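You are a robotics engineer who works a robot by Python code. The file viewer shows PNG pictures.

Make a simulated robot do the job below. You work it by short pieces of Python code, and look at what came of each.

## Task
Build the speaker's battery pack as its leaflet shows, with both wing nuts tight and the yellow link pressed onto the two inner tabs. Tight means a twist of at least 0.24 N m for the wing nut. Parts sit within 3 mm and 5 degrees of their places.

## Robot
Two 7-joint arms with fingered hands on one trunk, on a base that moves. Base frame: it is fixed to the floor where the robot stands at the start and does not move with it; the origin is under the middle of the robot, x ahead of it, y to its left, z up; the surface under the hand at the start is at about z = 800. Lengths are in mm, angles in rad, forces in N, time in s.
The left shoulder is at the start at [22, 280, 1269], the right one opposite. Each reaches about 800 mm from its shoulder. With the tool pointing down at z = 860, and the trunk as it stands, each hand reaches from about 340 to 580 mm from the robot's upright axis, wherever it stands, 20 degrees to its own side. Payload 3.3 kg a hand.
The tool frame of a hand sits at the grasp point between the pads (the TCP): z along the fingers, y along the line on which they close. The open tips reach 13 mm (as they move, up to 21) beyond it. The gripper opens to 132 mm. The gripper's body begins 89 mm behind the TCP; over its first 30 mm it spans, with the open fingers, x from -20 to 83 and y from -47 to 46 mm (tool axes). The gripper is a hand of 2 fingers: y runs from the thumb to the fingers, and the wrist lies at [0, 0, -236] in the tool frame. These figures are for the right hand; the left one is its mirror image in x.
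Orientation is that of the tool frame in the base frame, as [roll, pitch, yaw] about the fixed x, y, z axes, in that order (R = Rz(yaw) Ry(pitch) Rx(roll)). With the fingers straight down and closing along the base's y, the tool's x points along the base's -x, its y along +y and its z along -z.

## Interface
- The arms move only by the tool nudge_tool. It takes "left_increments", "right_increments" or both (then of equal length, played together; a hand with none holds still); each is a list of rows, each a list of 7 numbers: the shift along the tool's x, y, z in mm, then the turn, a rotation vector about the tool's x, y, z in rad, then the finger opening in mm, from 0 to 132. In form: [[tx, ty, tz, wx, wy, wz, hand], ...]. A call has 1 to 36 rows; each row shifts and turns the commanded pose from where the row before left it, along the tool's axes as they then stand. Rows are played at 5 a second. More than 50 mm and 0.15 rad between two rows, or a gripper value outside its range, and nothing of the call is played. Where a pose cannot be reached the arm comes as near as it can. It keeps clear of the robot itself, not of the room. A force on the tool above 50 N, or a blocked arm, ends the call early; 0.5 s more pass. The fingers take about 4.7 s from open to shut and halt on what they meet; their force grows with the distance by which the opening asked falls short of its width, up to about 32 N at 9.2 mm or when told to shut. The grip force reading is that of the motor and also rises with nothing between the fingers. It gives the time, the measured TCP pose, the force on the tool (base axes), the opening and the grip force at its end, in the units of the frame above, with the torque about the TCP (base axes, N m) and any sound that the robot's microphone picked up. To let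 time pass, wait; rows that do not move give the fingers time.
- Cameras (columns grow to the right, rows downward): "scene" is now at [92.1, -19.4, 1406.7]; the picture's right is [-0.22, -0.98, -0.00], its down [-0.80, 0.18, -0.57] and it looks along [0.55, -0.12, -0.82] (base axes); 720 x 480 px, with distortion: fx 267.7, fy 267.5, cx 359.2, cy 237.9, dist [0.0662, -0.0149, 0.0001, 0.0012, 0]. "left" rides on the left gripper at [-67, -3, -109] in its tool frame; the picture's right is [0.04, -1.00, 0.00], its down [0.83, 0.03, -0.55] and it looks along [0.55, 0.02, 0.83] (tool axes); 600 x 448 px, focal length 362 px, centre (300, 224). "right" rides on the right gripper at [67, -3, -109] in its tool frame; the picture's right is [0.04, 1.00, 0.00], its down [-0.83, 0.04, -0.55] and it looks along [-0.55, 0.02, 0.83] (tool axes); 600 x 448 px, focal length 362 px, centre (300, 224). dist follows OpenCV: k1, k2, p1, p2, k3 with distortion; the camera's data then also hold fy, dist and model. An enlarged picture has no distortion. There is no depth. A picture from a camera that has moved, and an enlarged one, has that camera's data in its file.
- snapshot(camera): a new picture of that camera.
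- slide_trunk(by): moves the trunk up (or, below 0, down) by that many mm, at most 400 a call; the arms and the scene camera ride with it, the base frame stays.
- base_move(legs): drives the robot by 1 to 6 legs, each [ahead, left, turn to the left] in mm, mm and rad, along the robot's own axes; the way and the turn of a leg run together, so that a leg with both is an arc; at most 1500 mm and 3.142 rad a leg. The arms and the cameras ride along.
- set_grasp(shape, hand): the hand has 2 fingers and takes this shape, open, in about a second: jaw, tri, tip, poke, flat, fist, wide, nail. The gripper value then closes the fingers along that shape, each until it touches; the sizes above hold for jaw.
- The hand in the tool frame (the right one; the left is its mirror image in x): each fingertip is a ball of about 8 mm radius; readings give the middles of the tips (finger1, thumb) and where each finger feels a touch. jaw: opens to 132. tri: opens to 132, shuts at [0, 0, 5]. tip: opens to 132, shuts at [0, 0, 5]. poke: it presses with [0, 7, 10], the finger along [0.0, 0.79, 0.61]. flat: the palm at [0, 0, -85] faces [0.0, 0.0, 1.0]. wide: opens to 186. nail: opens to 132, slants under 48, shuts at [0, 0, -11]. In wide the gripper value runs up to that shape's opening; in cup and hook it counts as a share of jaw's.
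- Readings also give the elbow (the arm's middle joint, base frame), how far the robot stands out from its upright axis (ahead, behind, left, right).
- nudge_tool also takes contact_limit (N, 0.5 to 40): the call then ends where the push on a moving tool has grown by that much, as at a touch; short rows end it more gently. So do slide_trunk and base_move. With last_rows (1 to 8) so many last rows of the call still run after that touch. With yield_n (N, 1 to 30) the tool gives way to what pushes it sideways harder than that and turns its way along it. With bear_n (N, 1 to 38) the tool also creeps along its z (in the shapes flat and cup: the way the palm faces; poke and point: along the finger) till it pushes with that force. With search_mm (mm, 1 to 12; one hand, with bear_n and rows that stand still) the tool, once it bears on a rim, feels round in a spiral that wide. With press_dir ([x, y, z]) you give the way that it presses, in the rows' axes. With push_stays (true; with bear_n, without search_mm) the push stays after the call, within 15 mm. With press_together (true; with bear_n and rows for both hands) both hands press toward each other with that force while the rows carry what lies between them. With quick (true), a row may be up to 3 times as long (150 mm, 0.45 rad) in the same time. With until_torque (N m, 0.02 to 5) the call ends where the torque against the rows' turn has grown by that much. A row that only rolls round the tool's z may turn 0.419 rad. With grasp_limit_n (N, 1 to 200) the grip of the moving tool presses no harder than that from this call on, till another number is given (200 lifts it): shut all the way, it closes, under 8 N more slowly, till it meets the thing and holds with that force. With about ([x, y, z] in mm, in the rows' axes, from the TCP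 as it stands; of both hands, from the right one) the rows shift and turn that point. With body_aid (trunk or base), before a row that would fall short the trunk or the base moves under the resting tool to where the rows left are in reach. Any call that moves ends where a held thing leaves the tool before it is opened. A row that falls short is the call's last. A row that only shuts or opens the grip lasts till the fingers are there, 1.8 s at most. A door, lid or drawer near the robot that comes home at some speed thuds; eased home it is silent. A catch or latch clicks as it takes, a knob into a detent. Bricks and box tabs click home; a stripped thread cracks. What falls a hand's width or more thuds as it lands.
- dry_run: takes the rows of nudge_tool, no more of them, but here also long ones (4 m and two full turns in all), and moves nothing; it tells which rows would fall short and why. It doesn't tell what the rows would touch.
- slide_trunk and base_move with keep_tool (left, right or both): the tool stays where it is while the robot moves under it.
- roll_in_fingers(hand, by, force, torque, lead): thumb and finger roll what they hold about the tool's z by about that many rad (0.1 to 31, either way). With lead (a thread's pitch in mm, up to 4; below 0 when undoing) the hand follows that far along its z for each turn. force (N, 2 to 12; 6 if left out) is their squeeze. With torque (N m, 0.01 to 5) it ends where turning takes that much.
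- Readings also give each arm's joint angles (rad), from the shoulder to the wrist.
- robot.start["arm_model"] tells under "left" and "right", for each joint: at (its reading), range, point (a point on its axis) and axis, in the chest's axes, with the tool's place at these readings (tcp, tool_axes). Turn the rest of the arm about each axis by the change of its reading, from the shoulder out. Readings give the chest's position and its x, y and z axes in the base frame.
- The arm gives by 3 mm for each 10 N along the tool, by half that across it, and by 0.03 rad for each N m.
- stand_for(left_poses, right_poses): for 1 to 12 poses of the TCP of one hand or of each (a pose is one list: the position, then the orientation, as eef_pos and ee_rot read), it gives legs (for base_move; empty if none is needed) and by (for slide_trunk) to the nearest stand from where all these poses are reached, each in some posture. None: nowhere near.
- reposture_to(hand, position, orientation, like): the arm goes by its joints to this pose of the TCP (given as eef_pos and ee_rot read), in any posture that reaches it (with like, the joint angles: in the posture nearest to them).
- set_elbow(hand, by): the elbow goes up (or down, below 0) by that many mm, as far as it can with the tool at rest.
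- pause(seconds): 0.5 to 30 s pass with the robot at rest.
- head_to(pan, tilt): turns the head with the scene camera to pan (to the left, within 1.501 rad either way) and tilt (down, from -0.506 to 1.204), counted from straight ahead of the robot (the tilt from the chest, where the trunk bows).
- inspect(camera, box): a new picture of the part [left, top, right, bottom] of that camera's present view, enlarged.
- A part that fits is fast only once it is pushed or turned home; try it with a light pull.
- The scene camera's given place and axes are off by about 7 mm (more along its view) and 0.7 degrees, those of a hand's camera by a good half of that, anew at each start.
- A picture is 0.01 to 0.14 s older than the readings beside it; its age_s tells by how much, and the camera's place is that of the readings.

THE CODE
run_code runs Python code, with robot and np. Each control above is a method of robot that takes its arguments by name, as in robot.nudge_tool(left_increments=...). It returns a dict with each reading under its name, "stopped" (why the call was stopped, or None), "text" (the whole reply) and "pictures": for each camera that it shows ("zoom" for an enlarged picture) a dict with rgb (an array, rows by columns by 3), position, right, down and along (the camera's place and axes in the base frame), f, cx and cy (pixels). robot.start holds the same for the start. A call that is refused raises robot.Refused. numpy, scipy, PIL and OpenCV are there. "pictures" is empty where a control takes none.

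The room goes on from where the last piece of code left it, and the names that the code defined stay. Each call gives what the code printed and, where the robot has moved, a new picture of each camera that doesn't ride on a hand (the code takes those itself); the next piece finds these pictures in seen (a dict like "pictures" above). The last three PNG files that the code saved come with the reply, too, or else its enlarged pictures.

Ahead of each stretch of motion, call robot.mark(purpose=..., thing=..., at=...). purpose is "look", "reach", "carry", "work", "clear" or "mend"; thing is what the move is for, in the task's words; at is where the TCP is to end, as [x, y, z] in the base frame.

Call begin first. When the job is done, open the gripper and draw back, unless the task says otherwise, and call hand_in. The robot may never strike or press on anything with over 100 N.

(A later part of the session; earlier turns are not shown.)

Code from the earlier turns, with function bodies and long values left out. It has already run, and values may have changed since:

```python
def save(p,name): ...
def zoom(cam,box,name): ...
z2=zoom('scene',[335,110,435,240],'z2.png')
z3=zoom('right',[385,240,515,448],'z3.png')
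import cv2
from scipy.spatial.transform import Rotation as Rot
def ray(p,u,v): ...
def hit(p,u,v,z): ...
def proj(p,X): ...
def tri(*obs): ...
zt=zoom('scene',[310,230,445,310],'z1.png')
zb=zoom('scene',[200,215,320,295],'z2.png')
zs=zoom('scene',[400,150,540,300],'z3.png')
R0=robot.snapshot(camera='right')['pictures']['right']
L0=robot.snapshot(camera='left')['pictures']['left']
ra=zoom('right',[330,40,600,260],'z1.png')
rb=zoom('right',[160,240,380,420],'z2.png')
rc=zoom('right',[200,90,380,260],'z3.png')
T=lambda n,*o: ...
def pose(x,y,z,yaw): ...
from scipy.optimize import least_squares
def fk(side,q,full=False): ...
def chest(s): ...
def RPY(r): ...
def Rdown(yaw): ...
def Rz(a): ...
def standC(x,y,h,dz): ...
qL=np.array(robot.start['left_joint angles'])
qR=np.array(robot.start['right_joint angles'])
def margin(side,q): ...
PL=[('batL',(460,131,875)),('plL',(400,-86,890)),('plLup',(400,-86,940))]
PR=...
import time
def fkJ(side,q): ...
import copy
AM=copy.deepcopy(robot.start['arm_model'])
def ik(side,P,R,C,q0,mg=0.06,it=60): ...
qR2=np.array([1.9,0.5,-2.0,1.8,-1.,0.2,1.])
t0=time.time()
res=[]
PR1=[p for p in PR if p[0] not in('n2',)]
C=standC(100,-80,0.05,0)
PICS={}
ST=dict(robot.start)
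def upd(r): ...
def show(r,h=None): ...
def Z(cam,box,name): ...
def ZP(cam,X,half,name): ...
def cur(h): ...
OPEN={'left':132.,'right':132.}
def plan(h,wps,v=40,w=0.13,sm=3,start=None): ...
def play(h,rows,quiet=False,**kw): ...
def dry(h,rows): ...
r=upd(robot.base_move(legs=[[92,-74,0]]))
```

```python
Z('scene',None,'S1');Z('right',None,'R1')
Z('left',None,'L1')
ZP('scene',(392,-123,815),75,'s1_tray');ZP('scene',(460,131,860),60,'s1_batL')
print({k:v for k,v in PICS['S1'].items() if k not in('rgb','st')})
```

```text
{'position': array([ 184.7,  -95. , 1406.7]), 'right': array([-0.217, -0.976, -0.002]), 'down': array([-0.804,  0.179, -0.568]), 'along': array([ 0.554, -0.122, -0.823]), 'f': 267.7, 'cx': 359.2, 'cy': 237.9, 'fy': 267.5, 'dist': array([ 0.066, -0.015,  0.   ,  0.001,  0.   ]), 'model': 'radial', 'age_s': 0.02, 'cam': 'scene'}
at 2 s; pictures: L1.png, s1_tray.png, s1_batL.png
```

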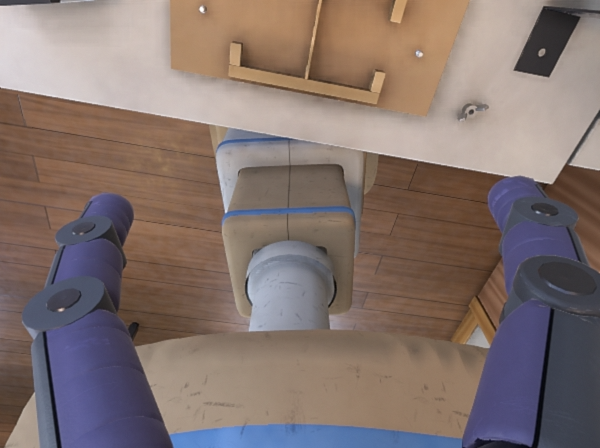

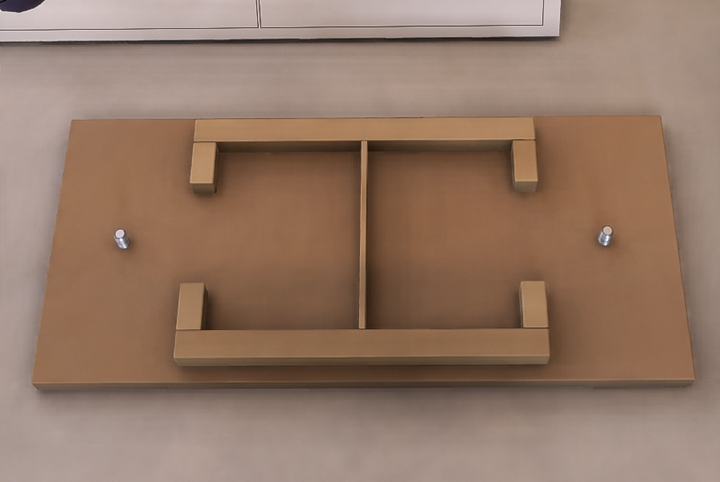

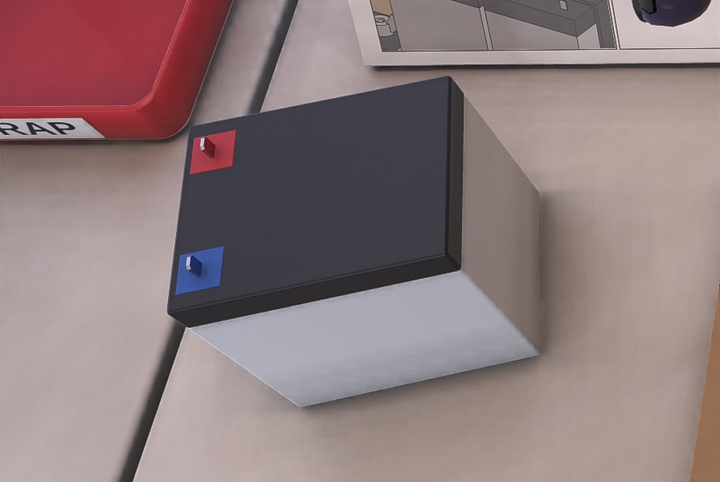

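```python
Z('scene',[200,190,320,270],'leafa');Z('scene',[285,195,405,275],'leafb');Z('right',None,'R1')
```

```text
at 2 s; pictures: leafa.png, leafb.png, R1.png
```

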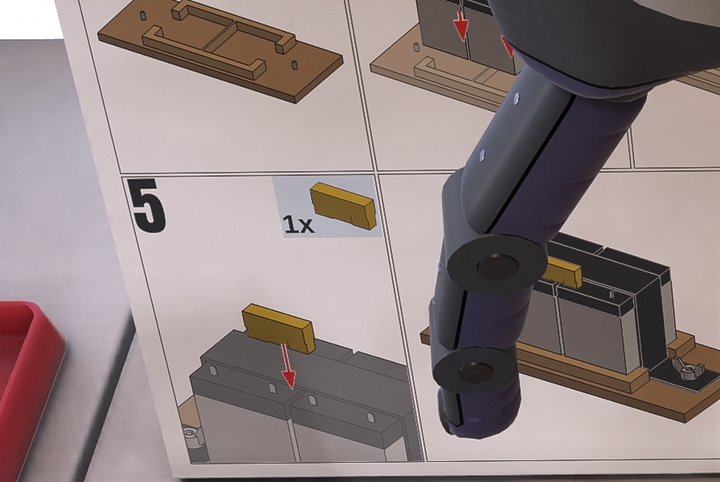

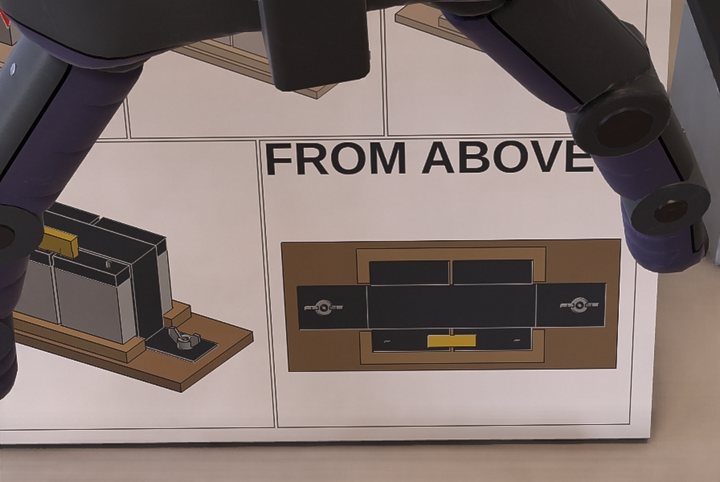

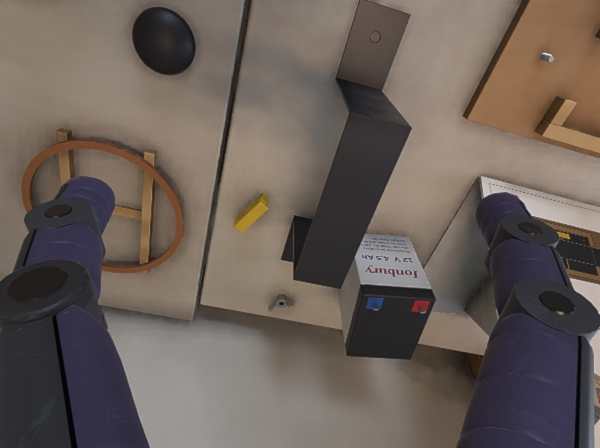

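```python
Z('left',[160,0,500,150],'l1_tray')
Z('right',[440,0,600,150],'r1_tray')
Z('right',[220,180,450,365],'r1_bat')
```

```text
at 2 s; pictures: l1_tray.png, r1_tray.png, r1_bat.png
```

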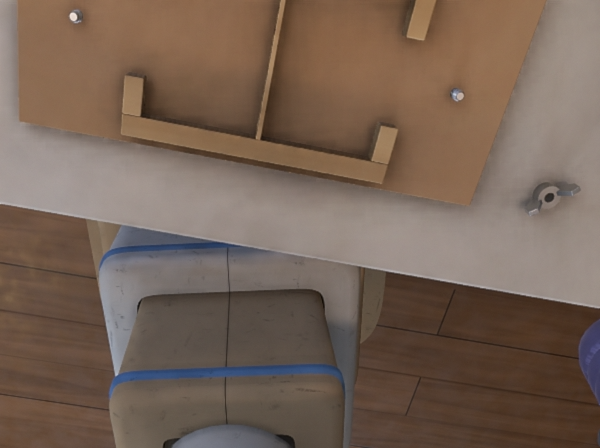

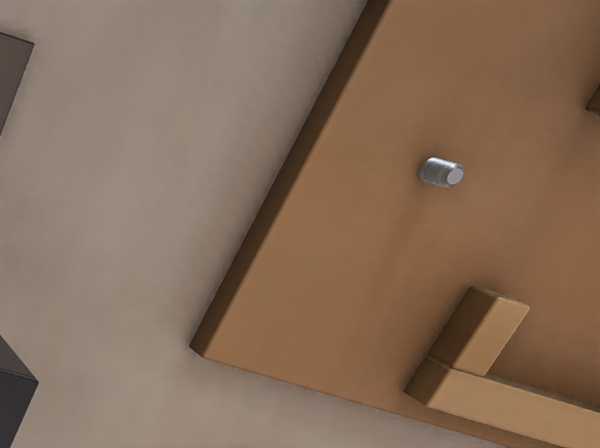

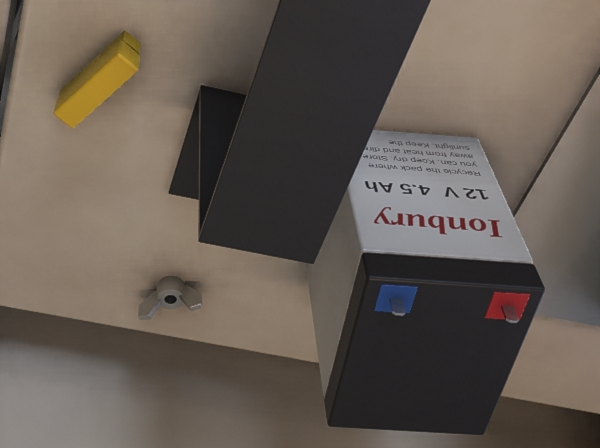

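```python
Z('right',[270,0,460,142],'r1_strap')
Z('right',[230,262,330,337],'r1_nut2')
Z('right',[205,178,305,253],'r1_link')
```

```text
at 2 s; pictures: r1_strap.png, r1_nut2.png, r1_link.png
```

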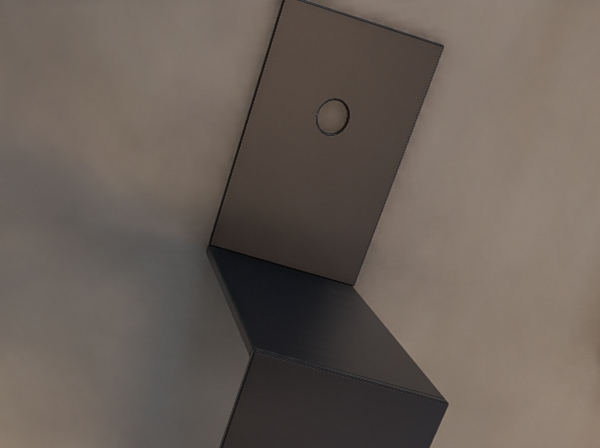

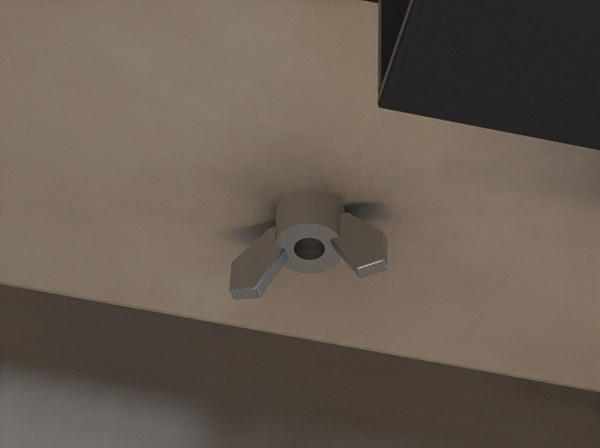

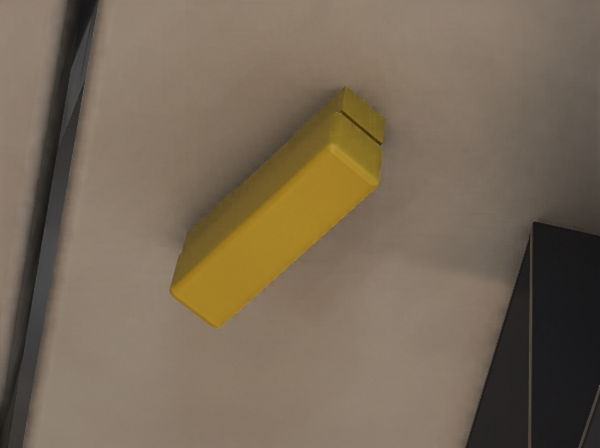

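```python
PAR=dict(zt=(801,5),tx=(392,30),ty=(-123,30),ta=(-.21,.2),bl=(147,10),bw=(63,10),bh=(12,5),rh=(27,8),pd=(46,5),ro=(58,5),pe=(73,5),po=(84,5),si=(24,5),sd=(113,8),sh=(26,8),
 BL=(45,3),BW=(35,3),BH=(101,5),Bc=(89,5),ax=(460,30),ay=(131,30),aa=(-1.57,.3),bx=(606,30),by=(-337,30),ba=(-.06,.3),
 sx=(475,30),sy=(-395,30),sa=(-.21,.2),SW=(22,4),SL=(74,5),SH=(103,6),SF=(135,8),n1x=(305,30),n1y=(-305,30),n2x=(678,30),n2y=(-446,30),nh=(10,4))
def loc(x,y,a,u,v,z): return np.array([x+np.cos(a)*u-np.sin(a)*v,y+np.sin(a)*u+np.cos(a)*v,z])
def env(P):
    E=dict(P);E['np']=np
    E['T']=lambda u,v,z:loc(P['tx'],P['ty'],P['ta'],u,v,P['zt']+z)
    E['A']=lambda u,v,z:loc(P['ax'],P['ay'],P['aa'],u,v,P['zt']+z)
    E['B']=lambda u,v,z:loc(P['bx'],P['by'],P['ba'],u,v,P['zt']+z)
    E['S']=lambda u,v,z:loc(P['sx'],P['sy'],P['sa'],u,v,P['zt']+z)
    E['W']=lambda x,y,z:np.array([x,y,P['zt']+z]);E['loc']=loc
    return E
OBS=[]
def ob(pic,*items,s=1.5):
    for e,u,v in items: OBS.append((pic,e,compile(e,'e','eval'),u,v,s))
ob('zt',('T(0,-sd,sh)',592,223),('T(0,sd,sh)',99,227),('T(-bw,-bl,bh)',683,364),('T(bw,-bl,bh)',640,122),('T(-bw,bl,bh)',16,369),('T(bw,bl,bh)',40,127),
 ('T(-ro,-po,rh)',538,337),('T(-ro,po,rh)',160,340),('T(ro,po,rh)',169,121),('T(ro,-po,rh)',513,119),('T(-si,-pe,rh)',507,270),('T(-si,-po,rh)',530,270),('T(-si,pe,rh)',187,272),('T(-si,po,rh)',163,272),('T(-pd,0,rh)',348,313),('T(pd,0,rh)',341.5,141))
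ob('s1_tray',('T(0,-sd,sh)',608,230),('T(0,sd,sh)',119.5,233.5),('T(-bw,-bl,bh)',695,380),('T(bw,-bl,bh)',661,115),('T(-bw,bl,bh)',32,383),('T(bw,bl,bh)',71,120),
 ('T(-ro,-po,rh)',550,357),('T(-ro,po,rh)',173,359),('T(ro,po,rh)',195,119),('T(ro,-po,rh)',534,117),('T(-si,-pe,rh)',521,281),('T(-si,-po,rh)',545,281),('T(-si,pe,rh)',204,283),('T(-si,po,rh)',180,283),('T(-pd,0,rh)',362.5,329),('T(pd,0,rh)',364.5,140.5))
ob('ra',('T(0,-sd,sh)',258,244),('T(-bw,-bl,bh)',244,76),('T(bw,-bl,bh)',135,332),('T(-ro,-po,rh)',386,143),('T(-si,-pe,rh)',369,220),('T(-si,-po,rh)',348,215),('T(si,-pe,rh)',315,312),('T(-pd,0,rh)',535,218),('W(n1x,n1y,nh)',118,77),('T(bw,-bl,0)',130,322))
ob('r0_stud',('T(0,-sd,sh)',313.5,277),('T(-si,-po,rh)',575,189),('T(-si,-po,bh)',541,156),s=2.5)
ob('r1_tray',('T(0,-sd,sh)',455,175.5),('T(bw,-bl,bh)',204,357),('T(bw,-bl,0)',189,347),('T(si,-pe,rh)',530,306),('T(si,-po,rh)',497,296),('T(ro,-po,rh)',427,406),('T(ro,-po,bh)',403,391),('T(si,-po,bh)',470,286),('S(-SF,SW,1.5)',34,43),('S(-SL,SW,SH)',38,382))
ob('l1_tray',('T(0,-sd,sh)',459,95),('T(0,sd,sh)',73.5,16.5),('T(-bw,bl,bh)',20,121),('T(-bw,-bl,bh)',470,205),('T(-ro,po,rh)',121,135),('T(-ro,-po,rh)',383,184),('T(-pd,0,rh)',258.5,139),('T(-si,po,rh)',124,75),('T(-si,-po,rh)',398,129),('T(si,-po,rh)',425,40),('W(n1x,n1y,nh)',549,197.5))
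ob('l0_nut',('W(n1x,n1y,nh)',496,58),('T(-bw,-bl,bh)',354,72),('T(-ro,-po,rh)',216,19))
ob('zs',('W(n1x,n1y,nh)',328,441),('S(-sd,0,1.5)',372,361),('S(-SF,SW,1.5)',350,387),('S(-SF,-SW,1.5)',407,386),('S(-SL,SW,SH)',373,246),('S(SL,SW,SH)',329,103),('S(SL,-SW,SH)',381,102),('B(BL,BW,BH)',189,44),('B(BL,-BW,BH)',264,35),('B(-BL,-BW,BH)',299,103),('B(-BL,BW,0)',202,191),('B(-BL,-BW,0)',272,182))
ob('rc',('S(-sd,0,1.5)',284,128),('S(-SF,SW,1.5)',357,83),('S(-SF,-SW,1.5)',239,52),('S(-SL,SW,SH)',312,383),('S(-SL,-SW,SH)',172,354))
ob('rb',('S(SL,SW,SH)',271,277),('S(SL,-SW,SH)',165,262))
ob('rb',('B(BL,BW,BH)',455,411),('B(BL,-BW,BH)',311,404),('B(-BL,BW,BH)',484,297),('B(-BL,-BW,BH)',323,288),('B(-BL,BW,0)',464,130),('B(-BL,-BW,0)',332,122),s=2.5)
ob('r1_bat',('S(SL,SW,SH)',314,263),('S(SL,-SW,SH)',199,241),('W(n2x,n2y,nh)',170,299))
ob('r1_bat',('B(BL,BW,BH)',484,435),('B(BL,-BW,BH)',328,426),('B(-BL,BW,BH)',545,287),('B(-BL,-BW,BH)',366,278),('B(-BL,BW,0)',478,138),s=2.5)
ob('r1_strap',('S(-sd,0,1.5)',333.5,117.5),('S(-SF,SW,1.5)',444,46),('S(-SL,SW,SH)',448,403),('S(-SL,-SW,SH)',254,349))
ob('r1_nut2',('W(n2x,n2y,nh)',309,248.5),('S(SL,-SW,SH)',379,106),s=2.5)
ob('s1_batL',('A(-BL,BW,BH)',191,126),('A(-BL,-BW,BH)',166,314),('A(BL,-BW,BH)',447,256),('A(BL,BW,BH)',452,75),('A(-BL,-BW,0)',302,407),('A(BL,-BW,0)',540,354),('A(BL,BW,0)',540,193),s=2.5)
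ob('zb',('A(-BL,BW,BH)',227,141),('A(-BL,-BW,BH)',221,290),('A(-BL,-BW,0)',312,409),('A(BL,-BW,0)',525,367),s=2.5)
CAM={c:np.zeros(6) for c in('scene','left','right')};PERR={};EST={k:v[0] for k,v in PAR.items()}
def pkey(p): return (p['cam'],)+tuple(np.round(p['position'],1))
def corr(p,cam=None,perr=None):
    c=(cam or CAM)[p['cam']]+(perr if perr is not None else PERR).get(pkey(p),np.zeros(6))
    if '_M' not in p:
        U,_,Vt=np.linalg.svd(np.stack([p['right'],p['down'],p['along']],1));p['_M']=U@Vt
    M=p['_M'];M2=M@cv2.Rodrigues(c[3:])[0];q=dict(p);q['position']=p['position']+M@c[:3];q['right'],q['down'],q['along']=M2.T;return q
def BA(verbose=True):
    global EST
    names=list(PAR);keys=sorted({pkey(PICS[o[0]]) for o in OBS});cams=list(CAM);pics=sorted({o[0] for o in OBS})
    sc={'scene':np.array([4,4,6,.008,.008,.008]),'left':np.array([2.3,2.3,3.3,.0045,.0045,.0045])};sc['right']=sc['left'];sp=np.array([.35,.35,.35,.0012,.0012,.0012])
    mu=np.r_[[PAR[n][0] for n in names],np.zeros(6*(3+len(keys)))];sg=np.r_[[PAR[n][1] for n in names],np.concatenate([sc[c] for c in cams]),np.tile(sp,len(keys))]
    x0=np.r_[[EST.get(n,PAR[n][0]) for n in names],np.concatenate([CAM[c] for c in cams]),np.concatenate([PERR.get(k,np.zeros(6)) for k in keys])]
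    n=len(names);grp={pn:[o for o in OBS if o[0]==pn] for pn in pics}
    def un(x): return dict(zip(names,x[:n])),{c:x[n+6*i:n+6*i+6] for i,c in enumerate(cams)},{k:x[n+18+6*i:n+24+6*i] for i,k in enumerate(keys)}
    def f(y):
        P,cam,pe=un(mu+y*sg);E=env(P);out=[]
        for pn in pics:
            g=grp[pn];uv=proj(corr(PICS[pn],cam,pe),[eval(o[2],E) for o in g]);out.append(((uv-[(o[3],o[4]) for o in g])/np.array([o[5] for o in g])[:,None]).ravel())
        return np.r_[np.concatenate(out),y]
    s=least_squares(f,(x0-mu)/sg,loss='soft_l1',f_scale=2,max_nfev=30)
    EST,cam,pe=un(mu+s.x*sg);CAM.update(cam);PERR.update(pe);sd_=np.sqrt(np.diag(np.linalg.inv(s.jac.T@s.jac)))*sg
    if verbose:
        print({k:(round(float(v),3 if abs(v)<4 else 1),round(float(sd_[i]),3 if abs(v)<4 else 1)) for i,(k,v) in enumerate(EST.items())})
        for i,c in enumerate(cams): print(c,CAM[c][:3].round(1),(CAM[c][3:]*1e3).round(1),'+-',sd_[n+6*i:n+6*i+3].round(1),(sd_[n+6*i+3:n+6*i+6]*1e3).round(1))
        ol=[o for pn in pics for o in grp[pn]];rr=s.fun[:2*len(ol)].reshape(-1,2);print('rms',rr.std())
        for o,r_ in zip(ol,rr):
            if np.abs(r_).max()>1.6: print('  ',o[0],o[1],(r_*o[5]).round(1))
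BA()
def EV(e): return eval(e,env(EST))
```

```text
{'zt': (801.0, 2.4), 'tx': (399.9, 2.0), 'ty': (-120.5, 1.8), 'ta': (-0.222, 0.003), 'bl': (148.7, 0.6), 'bw': (64.3, 0.3), 'bh': (11.5, 0.7), 'rh': (25.2, 0.6), 'pd': (45.2, 0.4), 'ro': (57.5, 0.3), 'pe': (72.6, 0.4), 'po': (83.4, 0.4), 'si': (24.3, 0.2), 'sd': (114.5, 0.5), 'sh': (23.7, 0.7), 'BL': (44.3, 0.3), 'BW': (34.4, 0.3), 'BH': (99.3, 0.7), 'Bc': (89.0, 5.0), 'ax': (472.1, 2.3), 'ay': (137.0, 2.4), 'aa': (-1.576, 0.006), 'bx': (612.9, 2.5), 'by': (-338.5, 2.0), 'ba': (-0.049, 0.007), 'sx': (479.2, 2.1), 'sy': (-397.0, 1.9), 'sa': (-0.216, 0.003), 'SW': (21.7, 0.2), 'SL': (75.3, 0.4), 'SH': (103.1, 0.8), 'SF': (137.3, 0.6), 'n1x': (307.1, 2.0), 'n1y': (-304.6, 1.8), 'n2x': (672.5, 3.1), 'n2y': (-446.2, 2.2), 'nh': (10.1, 1.2)}
scene [-1.2 -1.5 -5.2] [ 8.6 -4.8 10.3] +- [2.4 2.4 2.6] [3.1 3.1 2.8]
left [-0.2  0.  -1.8] [1.3 0.9 2.8] +- [1.8 1.9 2.1] [4.  3.4 3.1]
right [-0.6 -1.6  2. ] [2.8 3.1 1.3] +- [1.8 1.9 2.1] [2.6 2.6 2.7]
rms 0.3851192656772386
at 2 s; pictures: none, as the robot has not moved
```

```python
def toolhit(p,u,v,axis,val):
    h=p['cam'];P=np.array(p['st'][h+'_eef_pos']);R=RPY(p['st'][h+'_ee_rot']);o,dd=ray(corr(p),u,v);o=R.T@(o-P);dd=R.T@dd
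    return o+dd*(val-o[axis])/dd[axis]
for uv in [(82,229),(63,299),(543,209),(563,276)]: print(toolhit(PICS['L1'],*uv,0,-11).round(1))
tgt=[472,137,965]
rows,_=plan('left',[dict(p=[455,95,1030]),dict(p=tgt,R=Rdown(np.pi-0.005))])
t=robot.dry_run(left_increments=rows);print(t['text'],{k:v for k,v in t.items() if k!='text'})
```

```text
[-11.   64.2 -19.9]
[-11.   53.7 -49.5]
[-11.  -73.5 -18.5]
[-11.  -62.1 -47.4]
every row is in reach
left fingertips at the last pose, as now bent (base frame): [[472.0, 212.0, 962.0], [472.0, 63.0, 962.0]] {'stopped': None, 'every row is in reach': '', 'left fingertips at the last pose, as now bent (base frame)': [[472.0, 212.0, 962.0], [472.0, 63.0, 962.0]], 'pictures': {}}
at 2 s; pictures: scene
```

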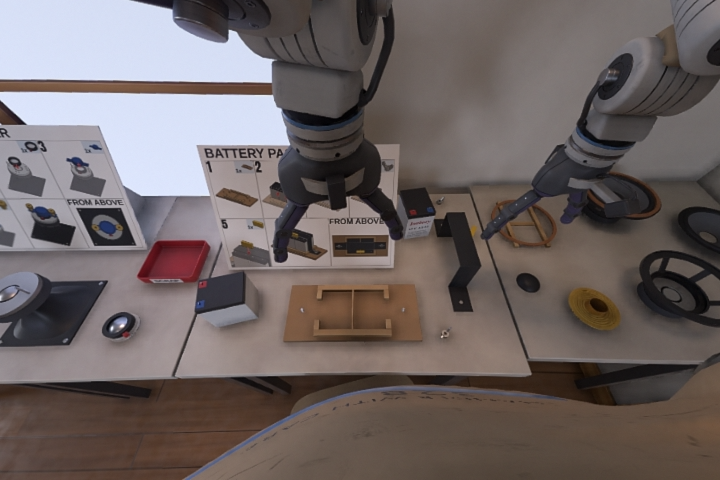

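```python
_env0=env
def TL(pic,x,y,z):
    p=PICS[pic];h=p.get('hand',p['cam'])
    if '_TR' not in p: p['_TR']=(np.array(p['st'][h+'_eef_pos']),RPY(p['st'][h+'_ee_rot']))
    return p['_TR'][0]+p['_TR'][1]@np.array([x,y,z])
def env(P):
    E=_env0(P);E['TL']=TL;return E
PAR.update(jx=(11,2),jy=(69,4),jz=(-19,4),ky=(58,4),kz=(-48,4),kx=(11.5,2))
ob('L1',("TL('L1',-jx,jy-.5,jz)",82,229),("TL('L1',-jx,-jy-.5,jz)",543,209),("TL('L1',-kx,ky-.3,kz)",63,299),("TL('L1',-kx,-ky-.3,kz)",563,276))
ob('R1',("TL('R1',jx,-jy,jz)",57,211),("TL('R1',jx,jy,jz)",532,228),("TL('R1',kx,-ky,kz)",33,281),("TL('R1',kx,ky,kz)",557,302))
BA()
c=EV('A(0,0,0)');tgt=[c[0],c[1],965]
robot.mark(purpose='reach',thing='left battery',at=[c[0],c[1],884])
rows,_=plan('left',[dict(p=[455,95,1030]),dict(p=tgt,R=Rdown(EST['aa']+1.5*np.pi))])
r=play('left',rows)
Z('left',None,'L2');Z('scene',[190,135,410,282],'leaf');Z('scene',[245,145,365,225],'leaf2');
```

```text
{'zt': (799.8, 2.0), 'tx': (399.8, 0.9), 'ty': (-119.8, 0.9), 'ta': (-0.223, 0.003), 'bl': (149.4, 0.5), 'bw': (64.6, 0.3), 'bh': (11.5, 0.7), 'rh': (25.2, 0.6), 'pd': (45.4, 0.3), 'ro': (57.8, 0.3), 'pe': (72.9, 0.4), 'po': (83.7, 0.3), 'si': (24.4, 0.2), 'sd': (115.0, 0.4), 'sh': (23.7, 0.7), 'BL': (44.4, 0.3), 'BW': (34.5, 0.3), 'BH': (99.8, 0.7), 'Bc': (89.0, 5.0), 'ax': (472.4, 1.4), 'ay': (138.8, 1.7), 'aa': (-1.576, 0.006), 'bx': (613.6, 1.4), 'by': (-338.7, 0.7), 'ba': (-0.049, 0.007), 'sx': (479.4, 0.9), 'sy': (-397.5, 0.4), 'sa': (-0.215, 0.003), 'SW': (21.8, 0.1), 'SL': (75.6, 0.4), 'SH': (103.6, 0.8), 'SF': (137.9, 0.5), 'n1x': (306.3, 0.9), 'n1y': (-304.8, 0.8), 'n2x': (673.4, 2.2), 'n2y': (-447.0, 1.0), 'nh': (10.5, 1.2), 'jx': (10.8, 1.5), 'jy': (69.0, 1.8), 'jz': (-18.5, 2.5), 'ky': (57.3, 1.8), 'kz': (-48.8, 2.2), 'kx': (11.6, 1.6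)}
scene [-2.4 -1.1 -7.2] [ 8.7 -4.  10.8] +- [2.1 2.1 2.1] [3.  2.9 2.4]
left [-4.2 -0.  -1.5] [1.6 5.6 7.9] +- [0.6 1.2 1.6] [3.8 3.1 2.3]
right [-1.1 -1.7  1.2] [3.4 3.1 0.9] +- [0.5 1.1 1.6] [2.6 2.4 2.1]
rms 0.43605262610137885
   R1 TL('R1',kx,ky,kz) [-0.8 -2.5]
t 5.1 stopped: None
left eef_pos=[472.5, 138.7, 966.6] ee_rot=[-3.141, -0.001, 3.132] contact_force=[-0.2, 0.1, 0.2] ft_torque=[-0.01, 0.01, 0.0] gripper_width=131.8 finger_force=0.0 fingertips=[[-0.1, 73.8, 5.1], [-0.5, -75.0, 5.5]] joint angles=[2.004, 0.396, -2.206, 1.871, -1.018, 0.237, -1.735]
  + left joints allow a turn about the tool's z of [1.396, -4.712]
at 5 s; pictures: scene, L2.png, leaf.png, leaf2.png
```

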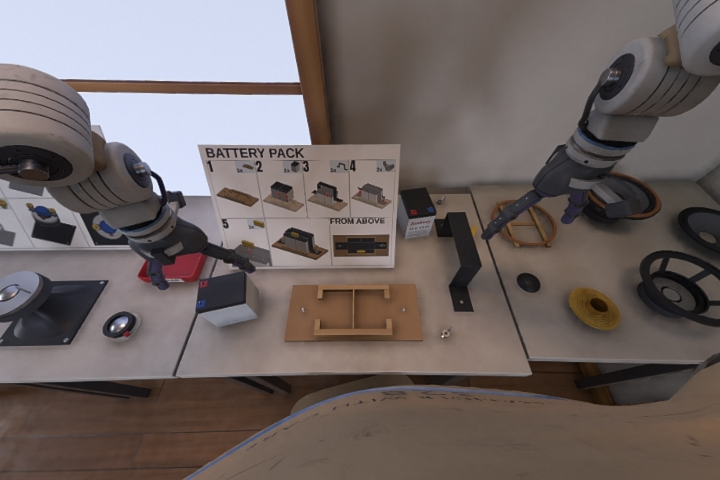

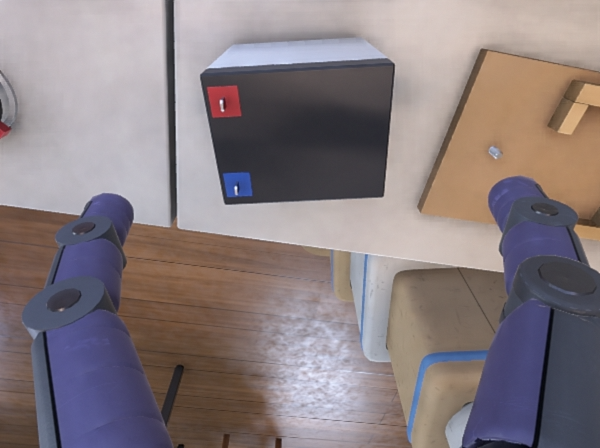

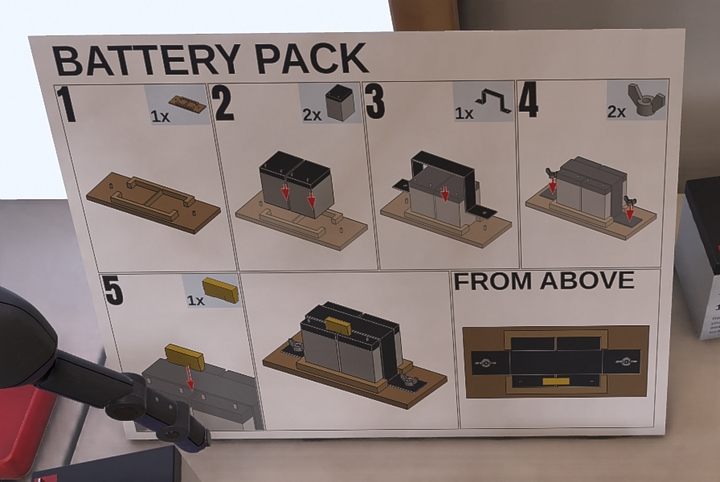

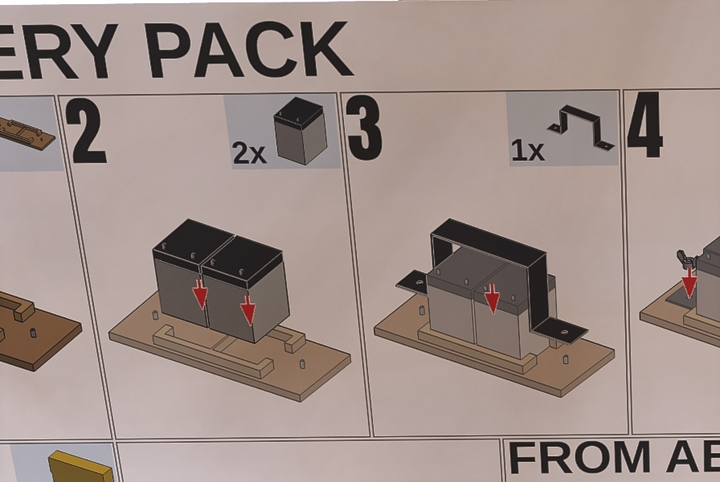

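```python
Z('left',[180,30,420,210],'l2_bat');Z('left',[400,40,600,220],'l2_tray');ZP('scene',(472,138,965),70,'s2_hand')
```

```text
at 5 s; pictures: l2_bat.png, l2_tray.png, s2_hand.png
```

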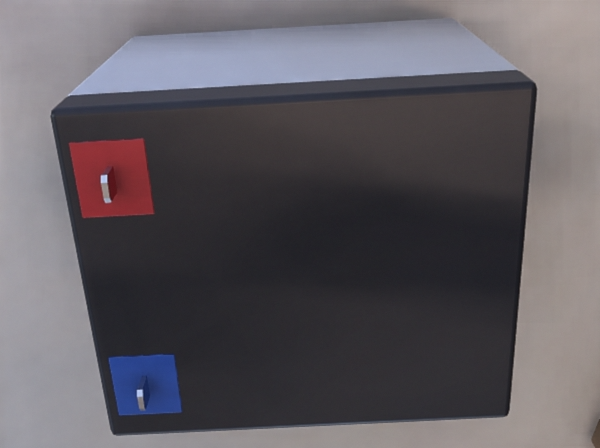

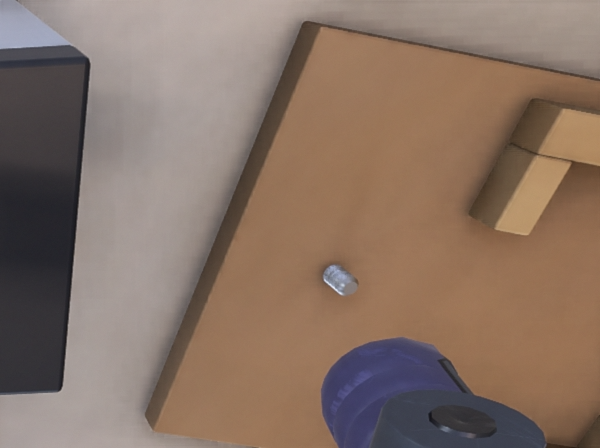

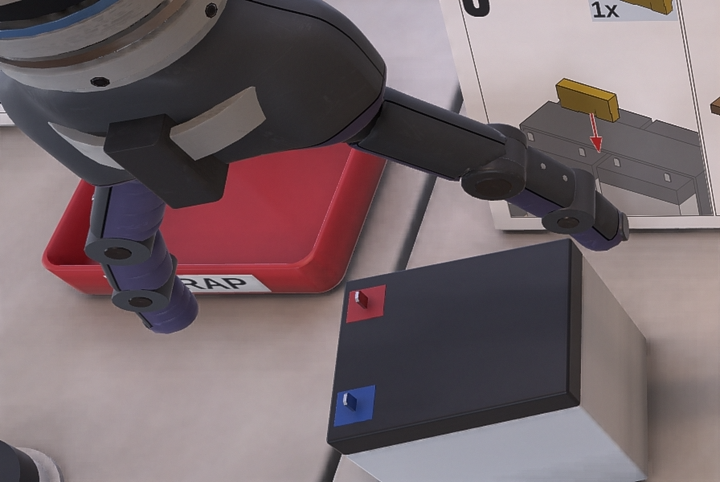

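```python
PAR.update(tu=(-37,3),tv=(24,3),th=(108,4))
ob('l2_bat',('A(-BL,BW,BH)',50,115),('A(BL,BW,BH)',538,85),('A(BL,-BW,BH)',509,417),('A(-BL,-BW,BH)',111,437),('A(-BL,BW,0)',131,37),('A(BL,BW,0)',450,18),s=3)
ob('l2_bat',('A(tu,tv,th)',105.5,189),('A(tu,-tv,th)',140.5,400))
ob('s1_batL',('A(tu,tv,th)',202.5,144),('A(tu,-tv,th)',189.5,263))
ob('l2_tray',('T(bw,bl,bh)',321,24),('T(bw,bl,0)',303,21),('T(-bw,bl,bh)',153,431),('T(-bw,bl,0)',144,414),('T(0,sd,sh)',349,287),('T(si,pe,rh)',528,235),('T(si,po,rh)',493,229),('T(si,po,bh)',468,213),('T(ro,po,rh)',562,107))
PICS['s2_hand']['hand']='left'
ob('s2_hand',("TL('s2_hand',jx,jy-.5,jz)",139,302),("TL('s2_hand',jx,-jy-.5,jz)",567,224),("TL('s2_hand',kx,ky-.3,kz)",116,254),("TL('s2_hand',kx,-ky-.3,kz)",489,186),('A(tu,tv,th)',357.5,296),('A(tu,-tv,th)',346,399))
BA()
```

```text
{'zt': (800.0, 1.7), 'tx': (400.0, 0.5), 'ty': (-119.0, 0.4), 'ta': (-0.223, 0.002), 'bl': (149.7, 0.3), 'bw': (64.8, 0.2), 'bh': (11.7, 0.5), 'rh': (25.4, 0.5), 'pd': (45.5, 0.3), 'ro': (57.9, 0.2), 'pe': (73.0, 0.3), 'po': (83.9, 0.2), 'si': (24.4, 0.1), 'sd': (115.2, 0.2), 'sh': (23.8, 0.6), 'BL': (44.6, 0.2), 'BW': (34.6, 0.2), 'BH': (100.1, 0.6), 'Bc': (89.0, 5.0), 'ax': (473.1, 0.5), 'ay': (140.5, 0.5), 'aa': (-1.574, 0.003), 'bx': (614.2, 1.0), 'by': (-338.5, 0.6), 'ba': (-0.05, 0.006), 'sx': (479.5, 0.7), 'sy': (-397.3, 0.4), 'sa': (-0.216, 0.002), 'SW': (21.8, 0.1), 'SL': (75.8, 0.3), 'SH': (103.7, 0.6), 'SF': (138.2, 0.4), 'n1x': (306.3, 0.8), 'n1y': (-304.2, 0.7), 'n2x': (674.5, 1.8), 'n2y': (-446.9, 0.9), 'nh': (10.2, 1.1), 'jx': (9.9, 0.6), 'jy': (70.9, 0.4), 'jz': (-16.6, 1.7), 'ky': (57.8, 0.4), 'kz': (-49.1, 1.6), 'kx': (11.8, 0.6), 'tu': (-35.4, 0.3), 'tv': (22.1, 0.2), 'th': (107.4, 0.7)}
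scene [-2.7 -1.6 -9.1] [ 8.8 -4.7 11.4] +- [1.8 1.8 1.5] [2.7 2.5 1.5]
left [-3.6 -0.5 -2.3] [0.3 3.5 6.8] +- [0.5 1.  1.4] [2.3 2.  1.7]
right [-1.1 -2.   0.4] [1.8 3.7 2. ] +- [0.5 1.  1.4] [2.3 2.1 1.7]
rms 0.48212614932433934
   L1 TL('L1',-jx,-jy-.5,jz) [-2.5 -0.1]
   L1 TL('L1',-kx,-ky-.3,kz) [0.9 2.5]
   R1 TL('R1',kx,-ky,kz) [-0.6  2.9]
   R1 TL('R1',kx,ky,kz) [-0.6 -2.5]
   l2_tray T(bw,bl,bh) [0.6 2.5]
   s2_hand TL('s2_hand',jx,-jy-.5,jz) [-0.7 -2.7]
at 5 s; pictures: none, as the robot has not moved
```

```python
c=EV('A(0,0,0)')
robot.mark(purpose='reach',thing='left battery',at=[c[0],c[1],888])
rows,_=plan('left',[dict(p=[c[0],c[1]+.5,888],R=Rdown(EST['aa']+1.5*np.pi),g=108)],v=25,sm=2)
rows+=[[0,0,0,0,0,0,76.]]+[[0,0,0,0,0,0,76.]]*2
r=play('left',rows);print(r['text'])
Z('left',None,'L3');ZP('scene',(472,138,880),70,'s3_hand')
```

```text
t 8.4 stopped: None
left eef_pos=[474.7, 141.7, 887.9] ee_rot=[3.138, 0.003, -3.141] contact_force=[-0.5, 2.7, -0.6] ft_torque=[0.17, 0.02, -0.02] gripper_width=81.2 finger_force=18.6 fingertips=[[-0.2, 49.2, 5.0], [-0.2, -51.9, 5.7]] joint angles=[1.777, 0.374, -2.222, 1.754, -0.976, 0.075, -1.798]
  + left_mean force [-0.08, 2.71, 0.43]
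  + left_touch [[-0.1, 44.0, 5.4], [0.2, -45.9, 5.1]]
  + right_mean force [0.12, -0.07, 0.35]
  + left joints allow a turn about the tool's z of [1.222, -4.887]
t: 8.4
left_eef_pos: [474.7, 141.7, 887.9]
left_ee_rot: [3.138, 0.003, -3.141]
left_contact_force: [-0.5, 2.7, -0.6]
left_mean force: [-0.08, 2.71, 0.43]
left_ft_torque: [0.17, 0.02, -0.02]
left_gripper_width: 81.2
left_finger_force: 18.6
left_shape: jaw
left_fingertips: [[-0.2, 49.2, 5.0], [-0.2, -51.9, 5.7]]
left_touch: [[-0.1, 44.0, 5.4], [0.2, -45.9, 5.1]]
left_joint angles: [1.777, 0.374, -2.222, 1.754, -0.976, 0.075, -1.798]
left_elbow: [387.4, 289.8, 1305.9]
right_eef_pos: [401.7, -434.0, 1035.8]
right_ee_rot: [3.14, -0.004, 3.141]
right_contact_force: [-0.6, -0.1, 0.2]
right_mean force: [0.12, -0.07, 0.35]
right_ft_torque: [-0.03, -0.03, 0.01]
right_gripper_width: 132.0
right_finger_force: 0.1
right_shape: jaw
right_fingertips: [[-0.1, 73.6, 5.2], [0.3, -73.6, 4.7]]
right_joint angles: [-0.553, 2.377, 0.45, 2.227, -0.941, 0.351, 1.18]
right_elbow: [251.2, -544.3, 1440.8]
left joints allow a turn about the tool's z of: [1.222, -4.887]
trunk travel left (down, up): [-550.0, 211.0]
robot x, y, heading: [92.9, -77.6, -0.005]
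stands out: [473.0, 298.0, 435.0, 548.0]
chest position: [96.3, -76.0, 1267.6]
chest axes: [[0.9999, 0.0001, -0.0143], [-0.0001, 1.0, 0.0003], [0.0143, -0.0003, 0.9999]]
head pan, tilt: [-0.218, 0.963]
at 8 s; pictures: scene, L3.png, s3_hand.png
```

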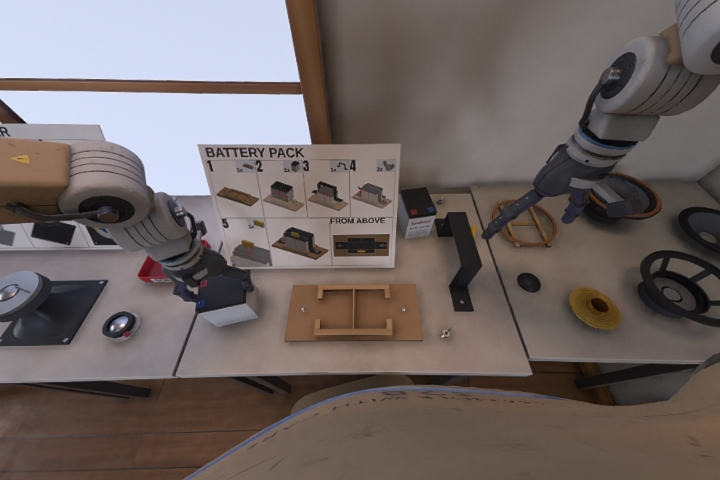

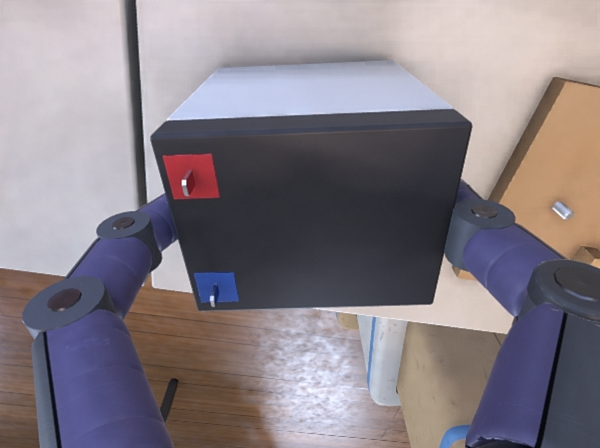

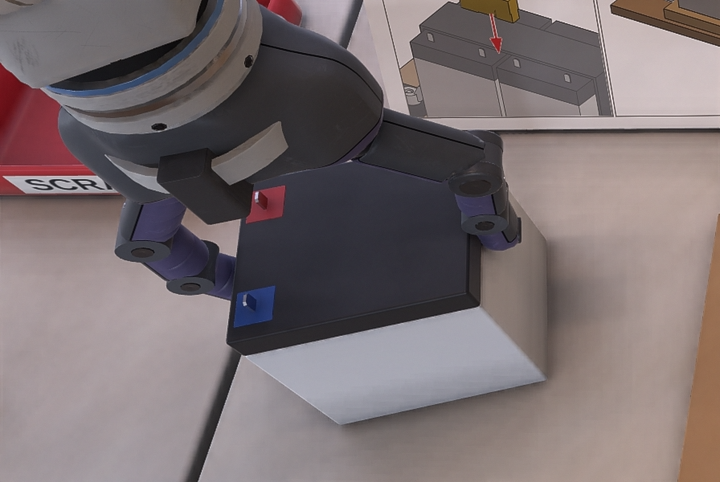

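```python
P,R=cur('left');GL=(P.copy(),R.copy())
cA=EV('A(0,0,0)');RA=Rz(EST['aa'])
offA=R.T@(cA-P);relA=R.T@RA
Rt=Rz(EST['ta'])@relA.T;pk=EV('T(0,37.2,40)');Pt=pk-Rt@offA
print(offA,Pt)
robot.mark(purpose='carry',thing='left battery',at=list(EV('T(0,37.2,100)')))
Rm=Rz(0.08)@R
rows,_=plan('left',[dict(p=P+[0,-3,50],v=20,g=60),dict(p=Pt+[3,10,20],R=Rt,v=25,w=.12),dict(p=Pt,v=12)],sm=3)
for x in rows:x[6]=60.
rows=[[0,0,0,0,0,0,60.]]+rows
dry('left',rows)
r=play('left',rows)
Z('left',None,'L4');ZP('scene',(400,-100,850),75,'s4')
```

```text
[ 1.844 -1.528 87.875] [407.388 -80.872 927.9  ]
20 rows: every row is in reach
left fingertips at the last pose, as now bent (base frame): [[358.0, -70.0, 925.0], [455.0, -92.0, 925.0]]
t 12.8 stopped: None
left eef_pos=[405.6, -81.2, 929.1] ee_rot=[3.136, 0.001, -1.794] contact_force=[0.4, -0.2, -14.4] ft_torque=[-0.02, -0.04, 0.0] gripper_width=80.4 finger_force=31.8 fingertips=[[0.2, 48.6, 5.2], [-0.2, -51.9, 5.7]] joint angles=[1.723, -0.229, -1.895, 1.531, -1.218, 0.154, -0.03]
  + left_touch [[0.0, 44.7, 5.4], [-0.7, -45.8, 3.8]]
  + left joints allow a turn about the tool's z of [1.222, -3.142]
at 13 s; pictures: scene, L4.png, s4.png
```

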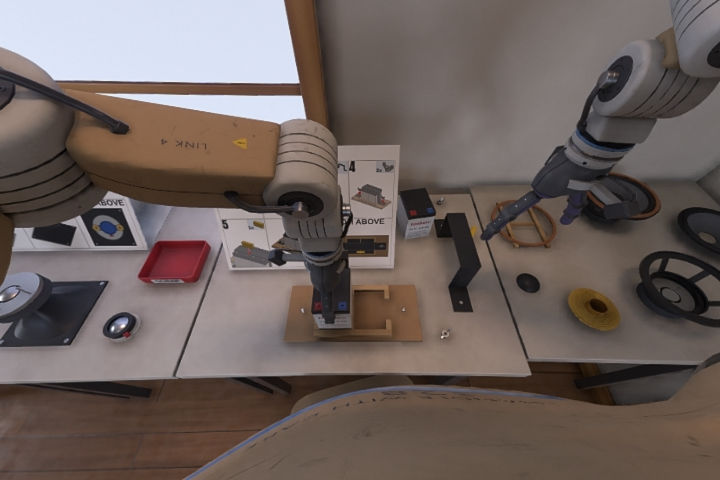

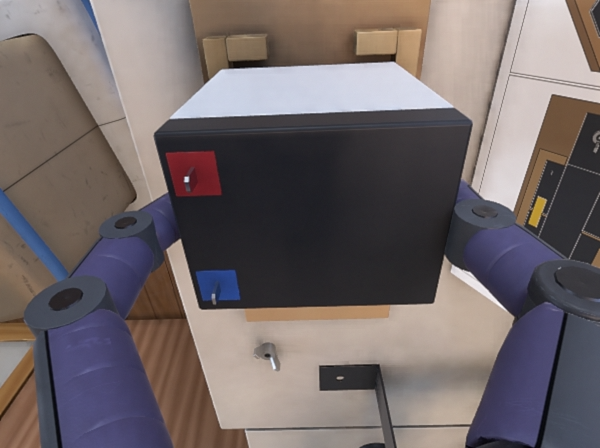

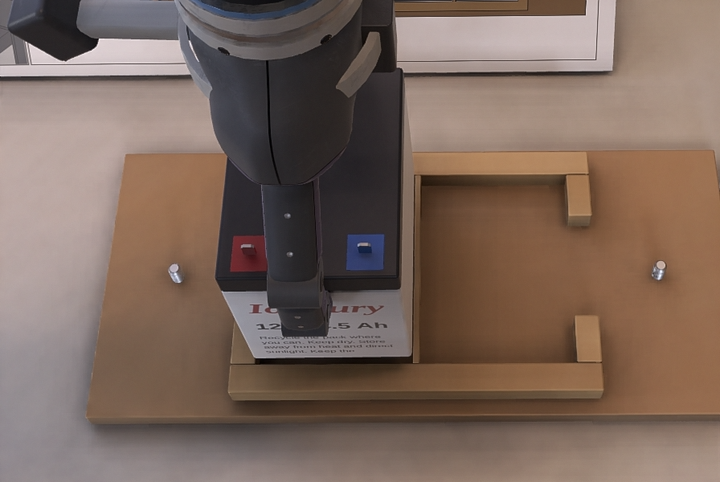

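```python
Z('left',[190,10,435,193],'l4_a');ZP('scene',(385,-85,860),60,'s4b');Z('left',[235,300,405,427],'l4_b')
```

```text
at 13 s; pictures: l4_a.png, s4b.png, l4_b.png
```

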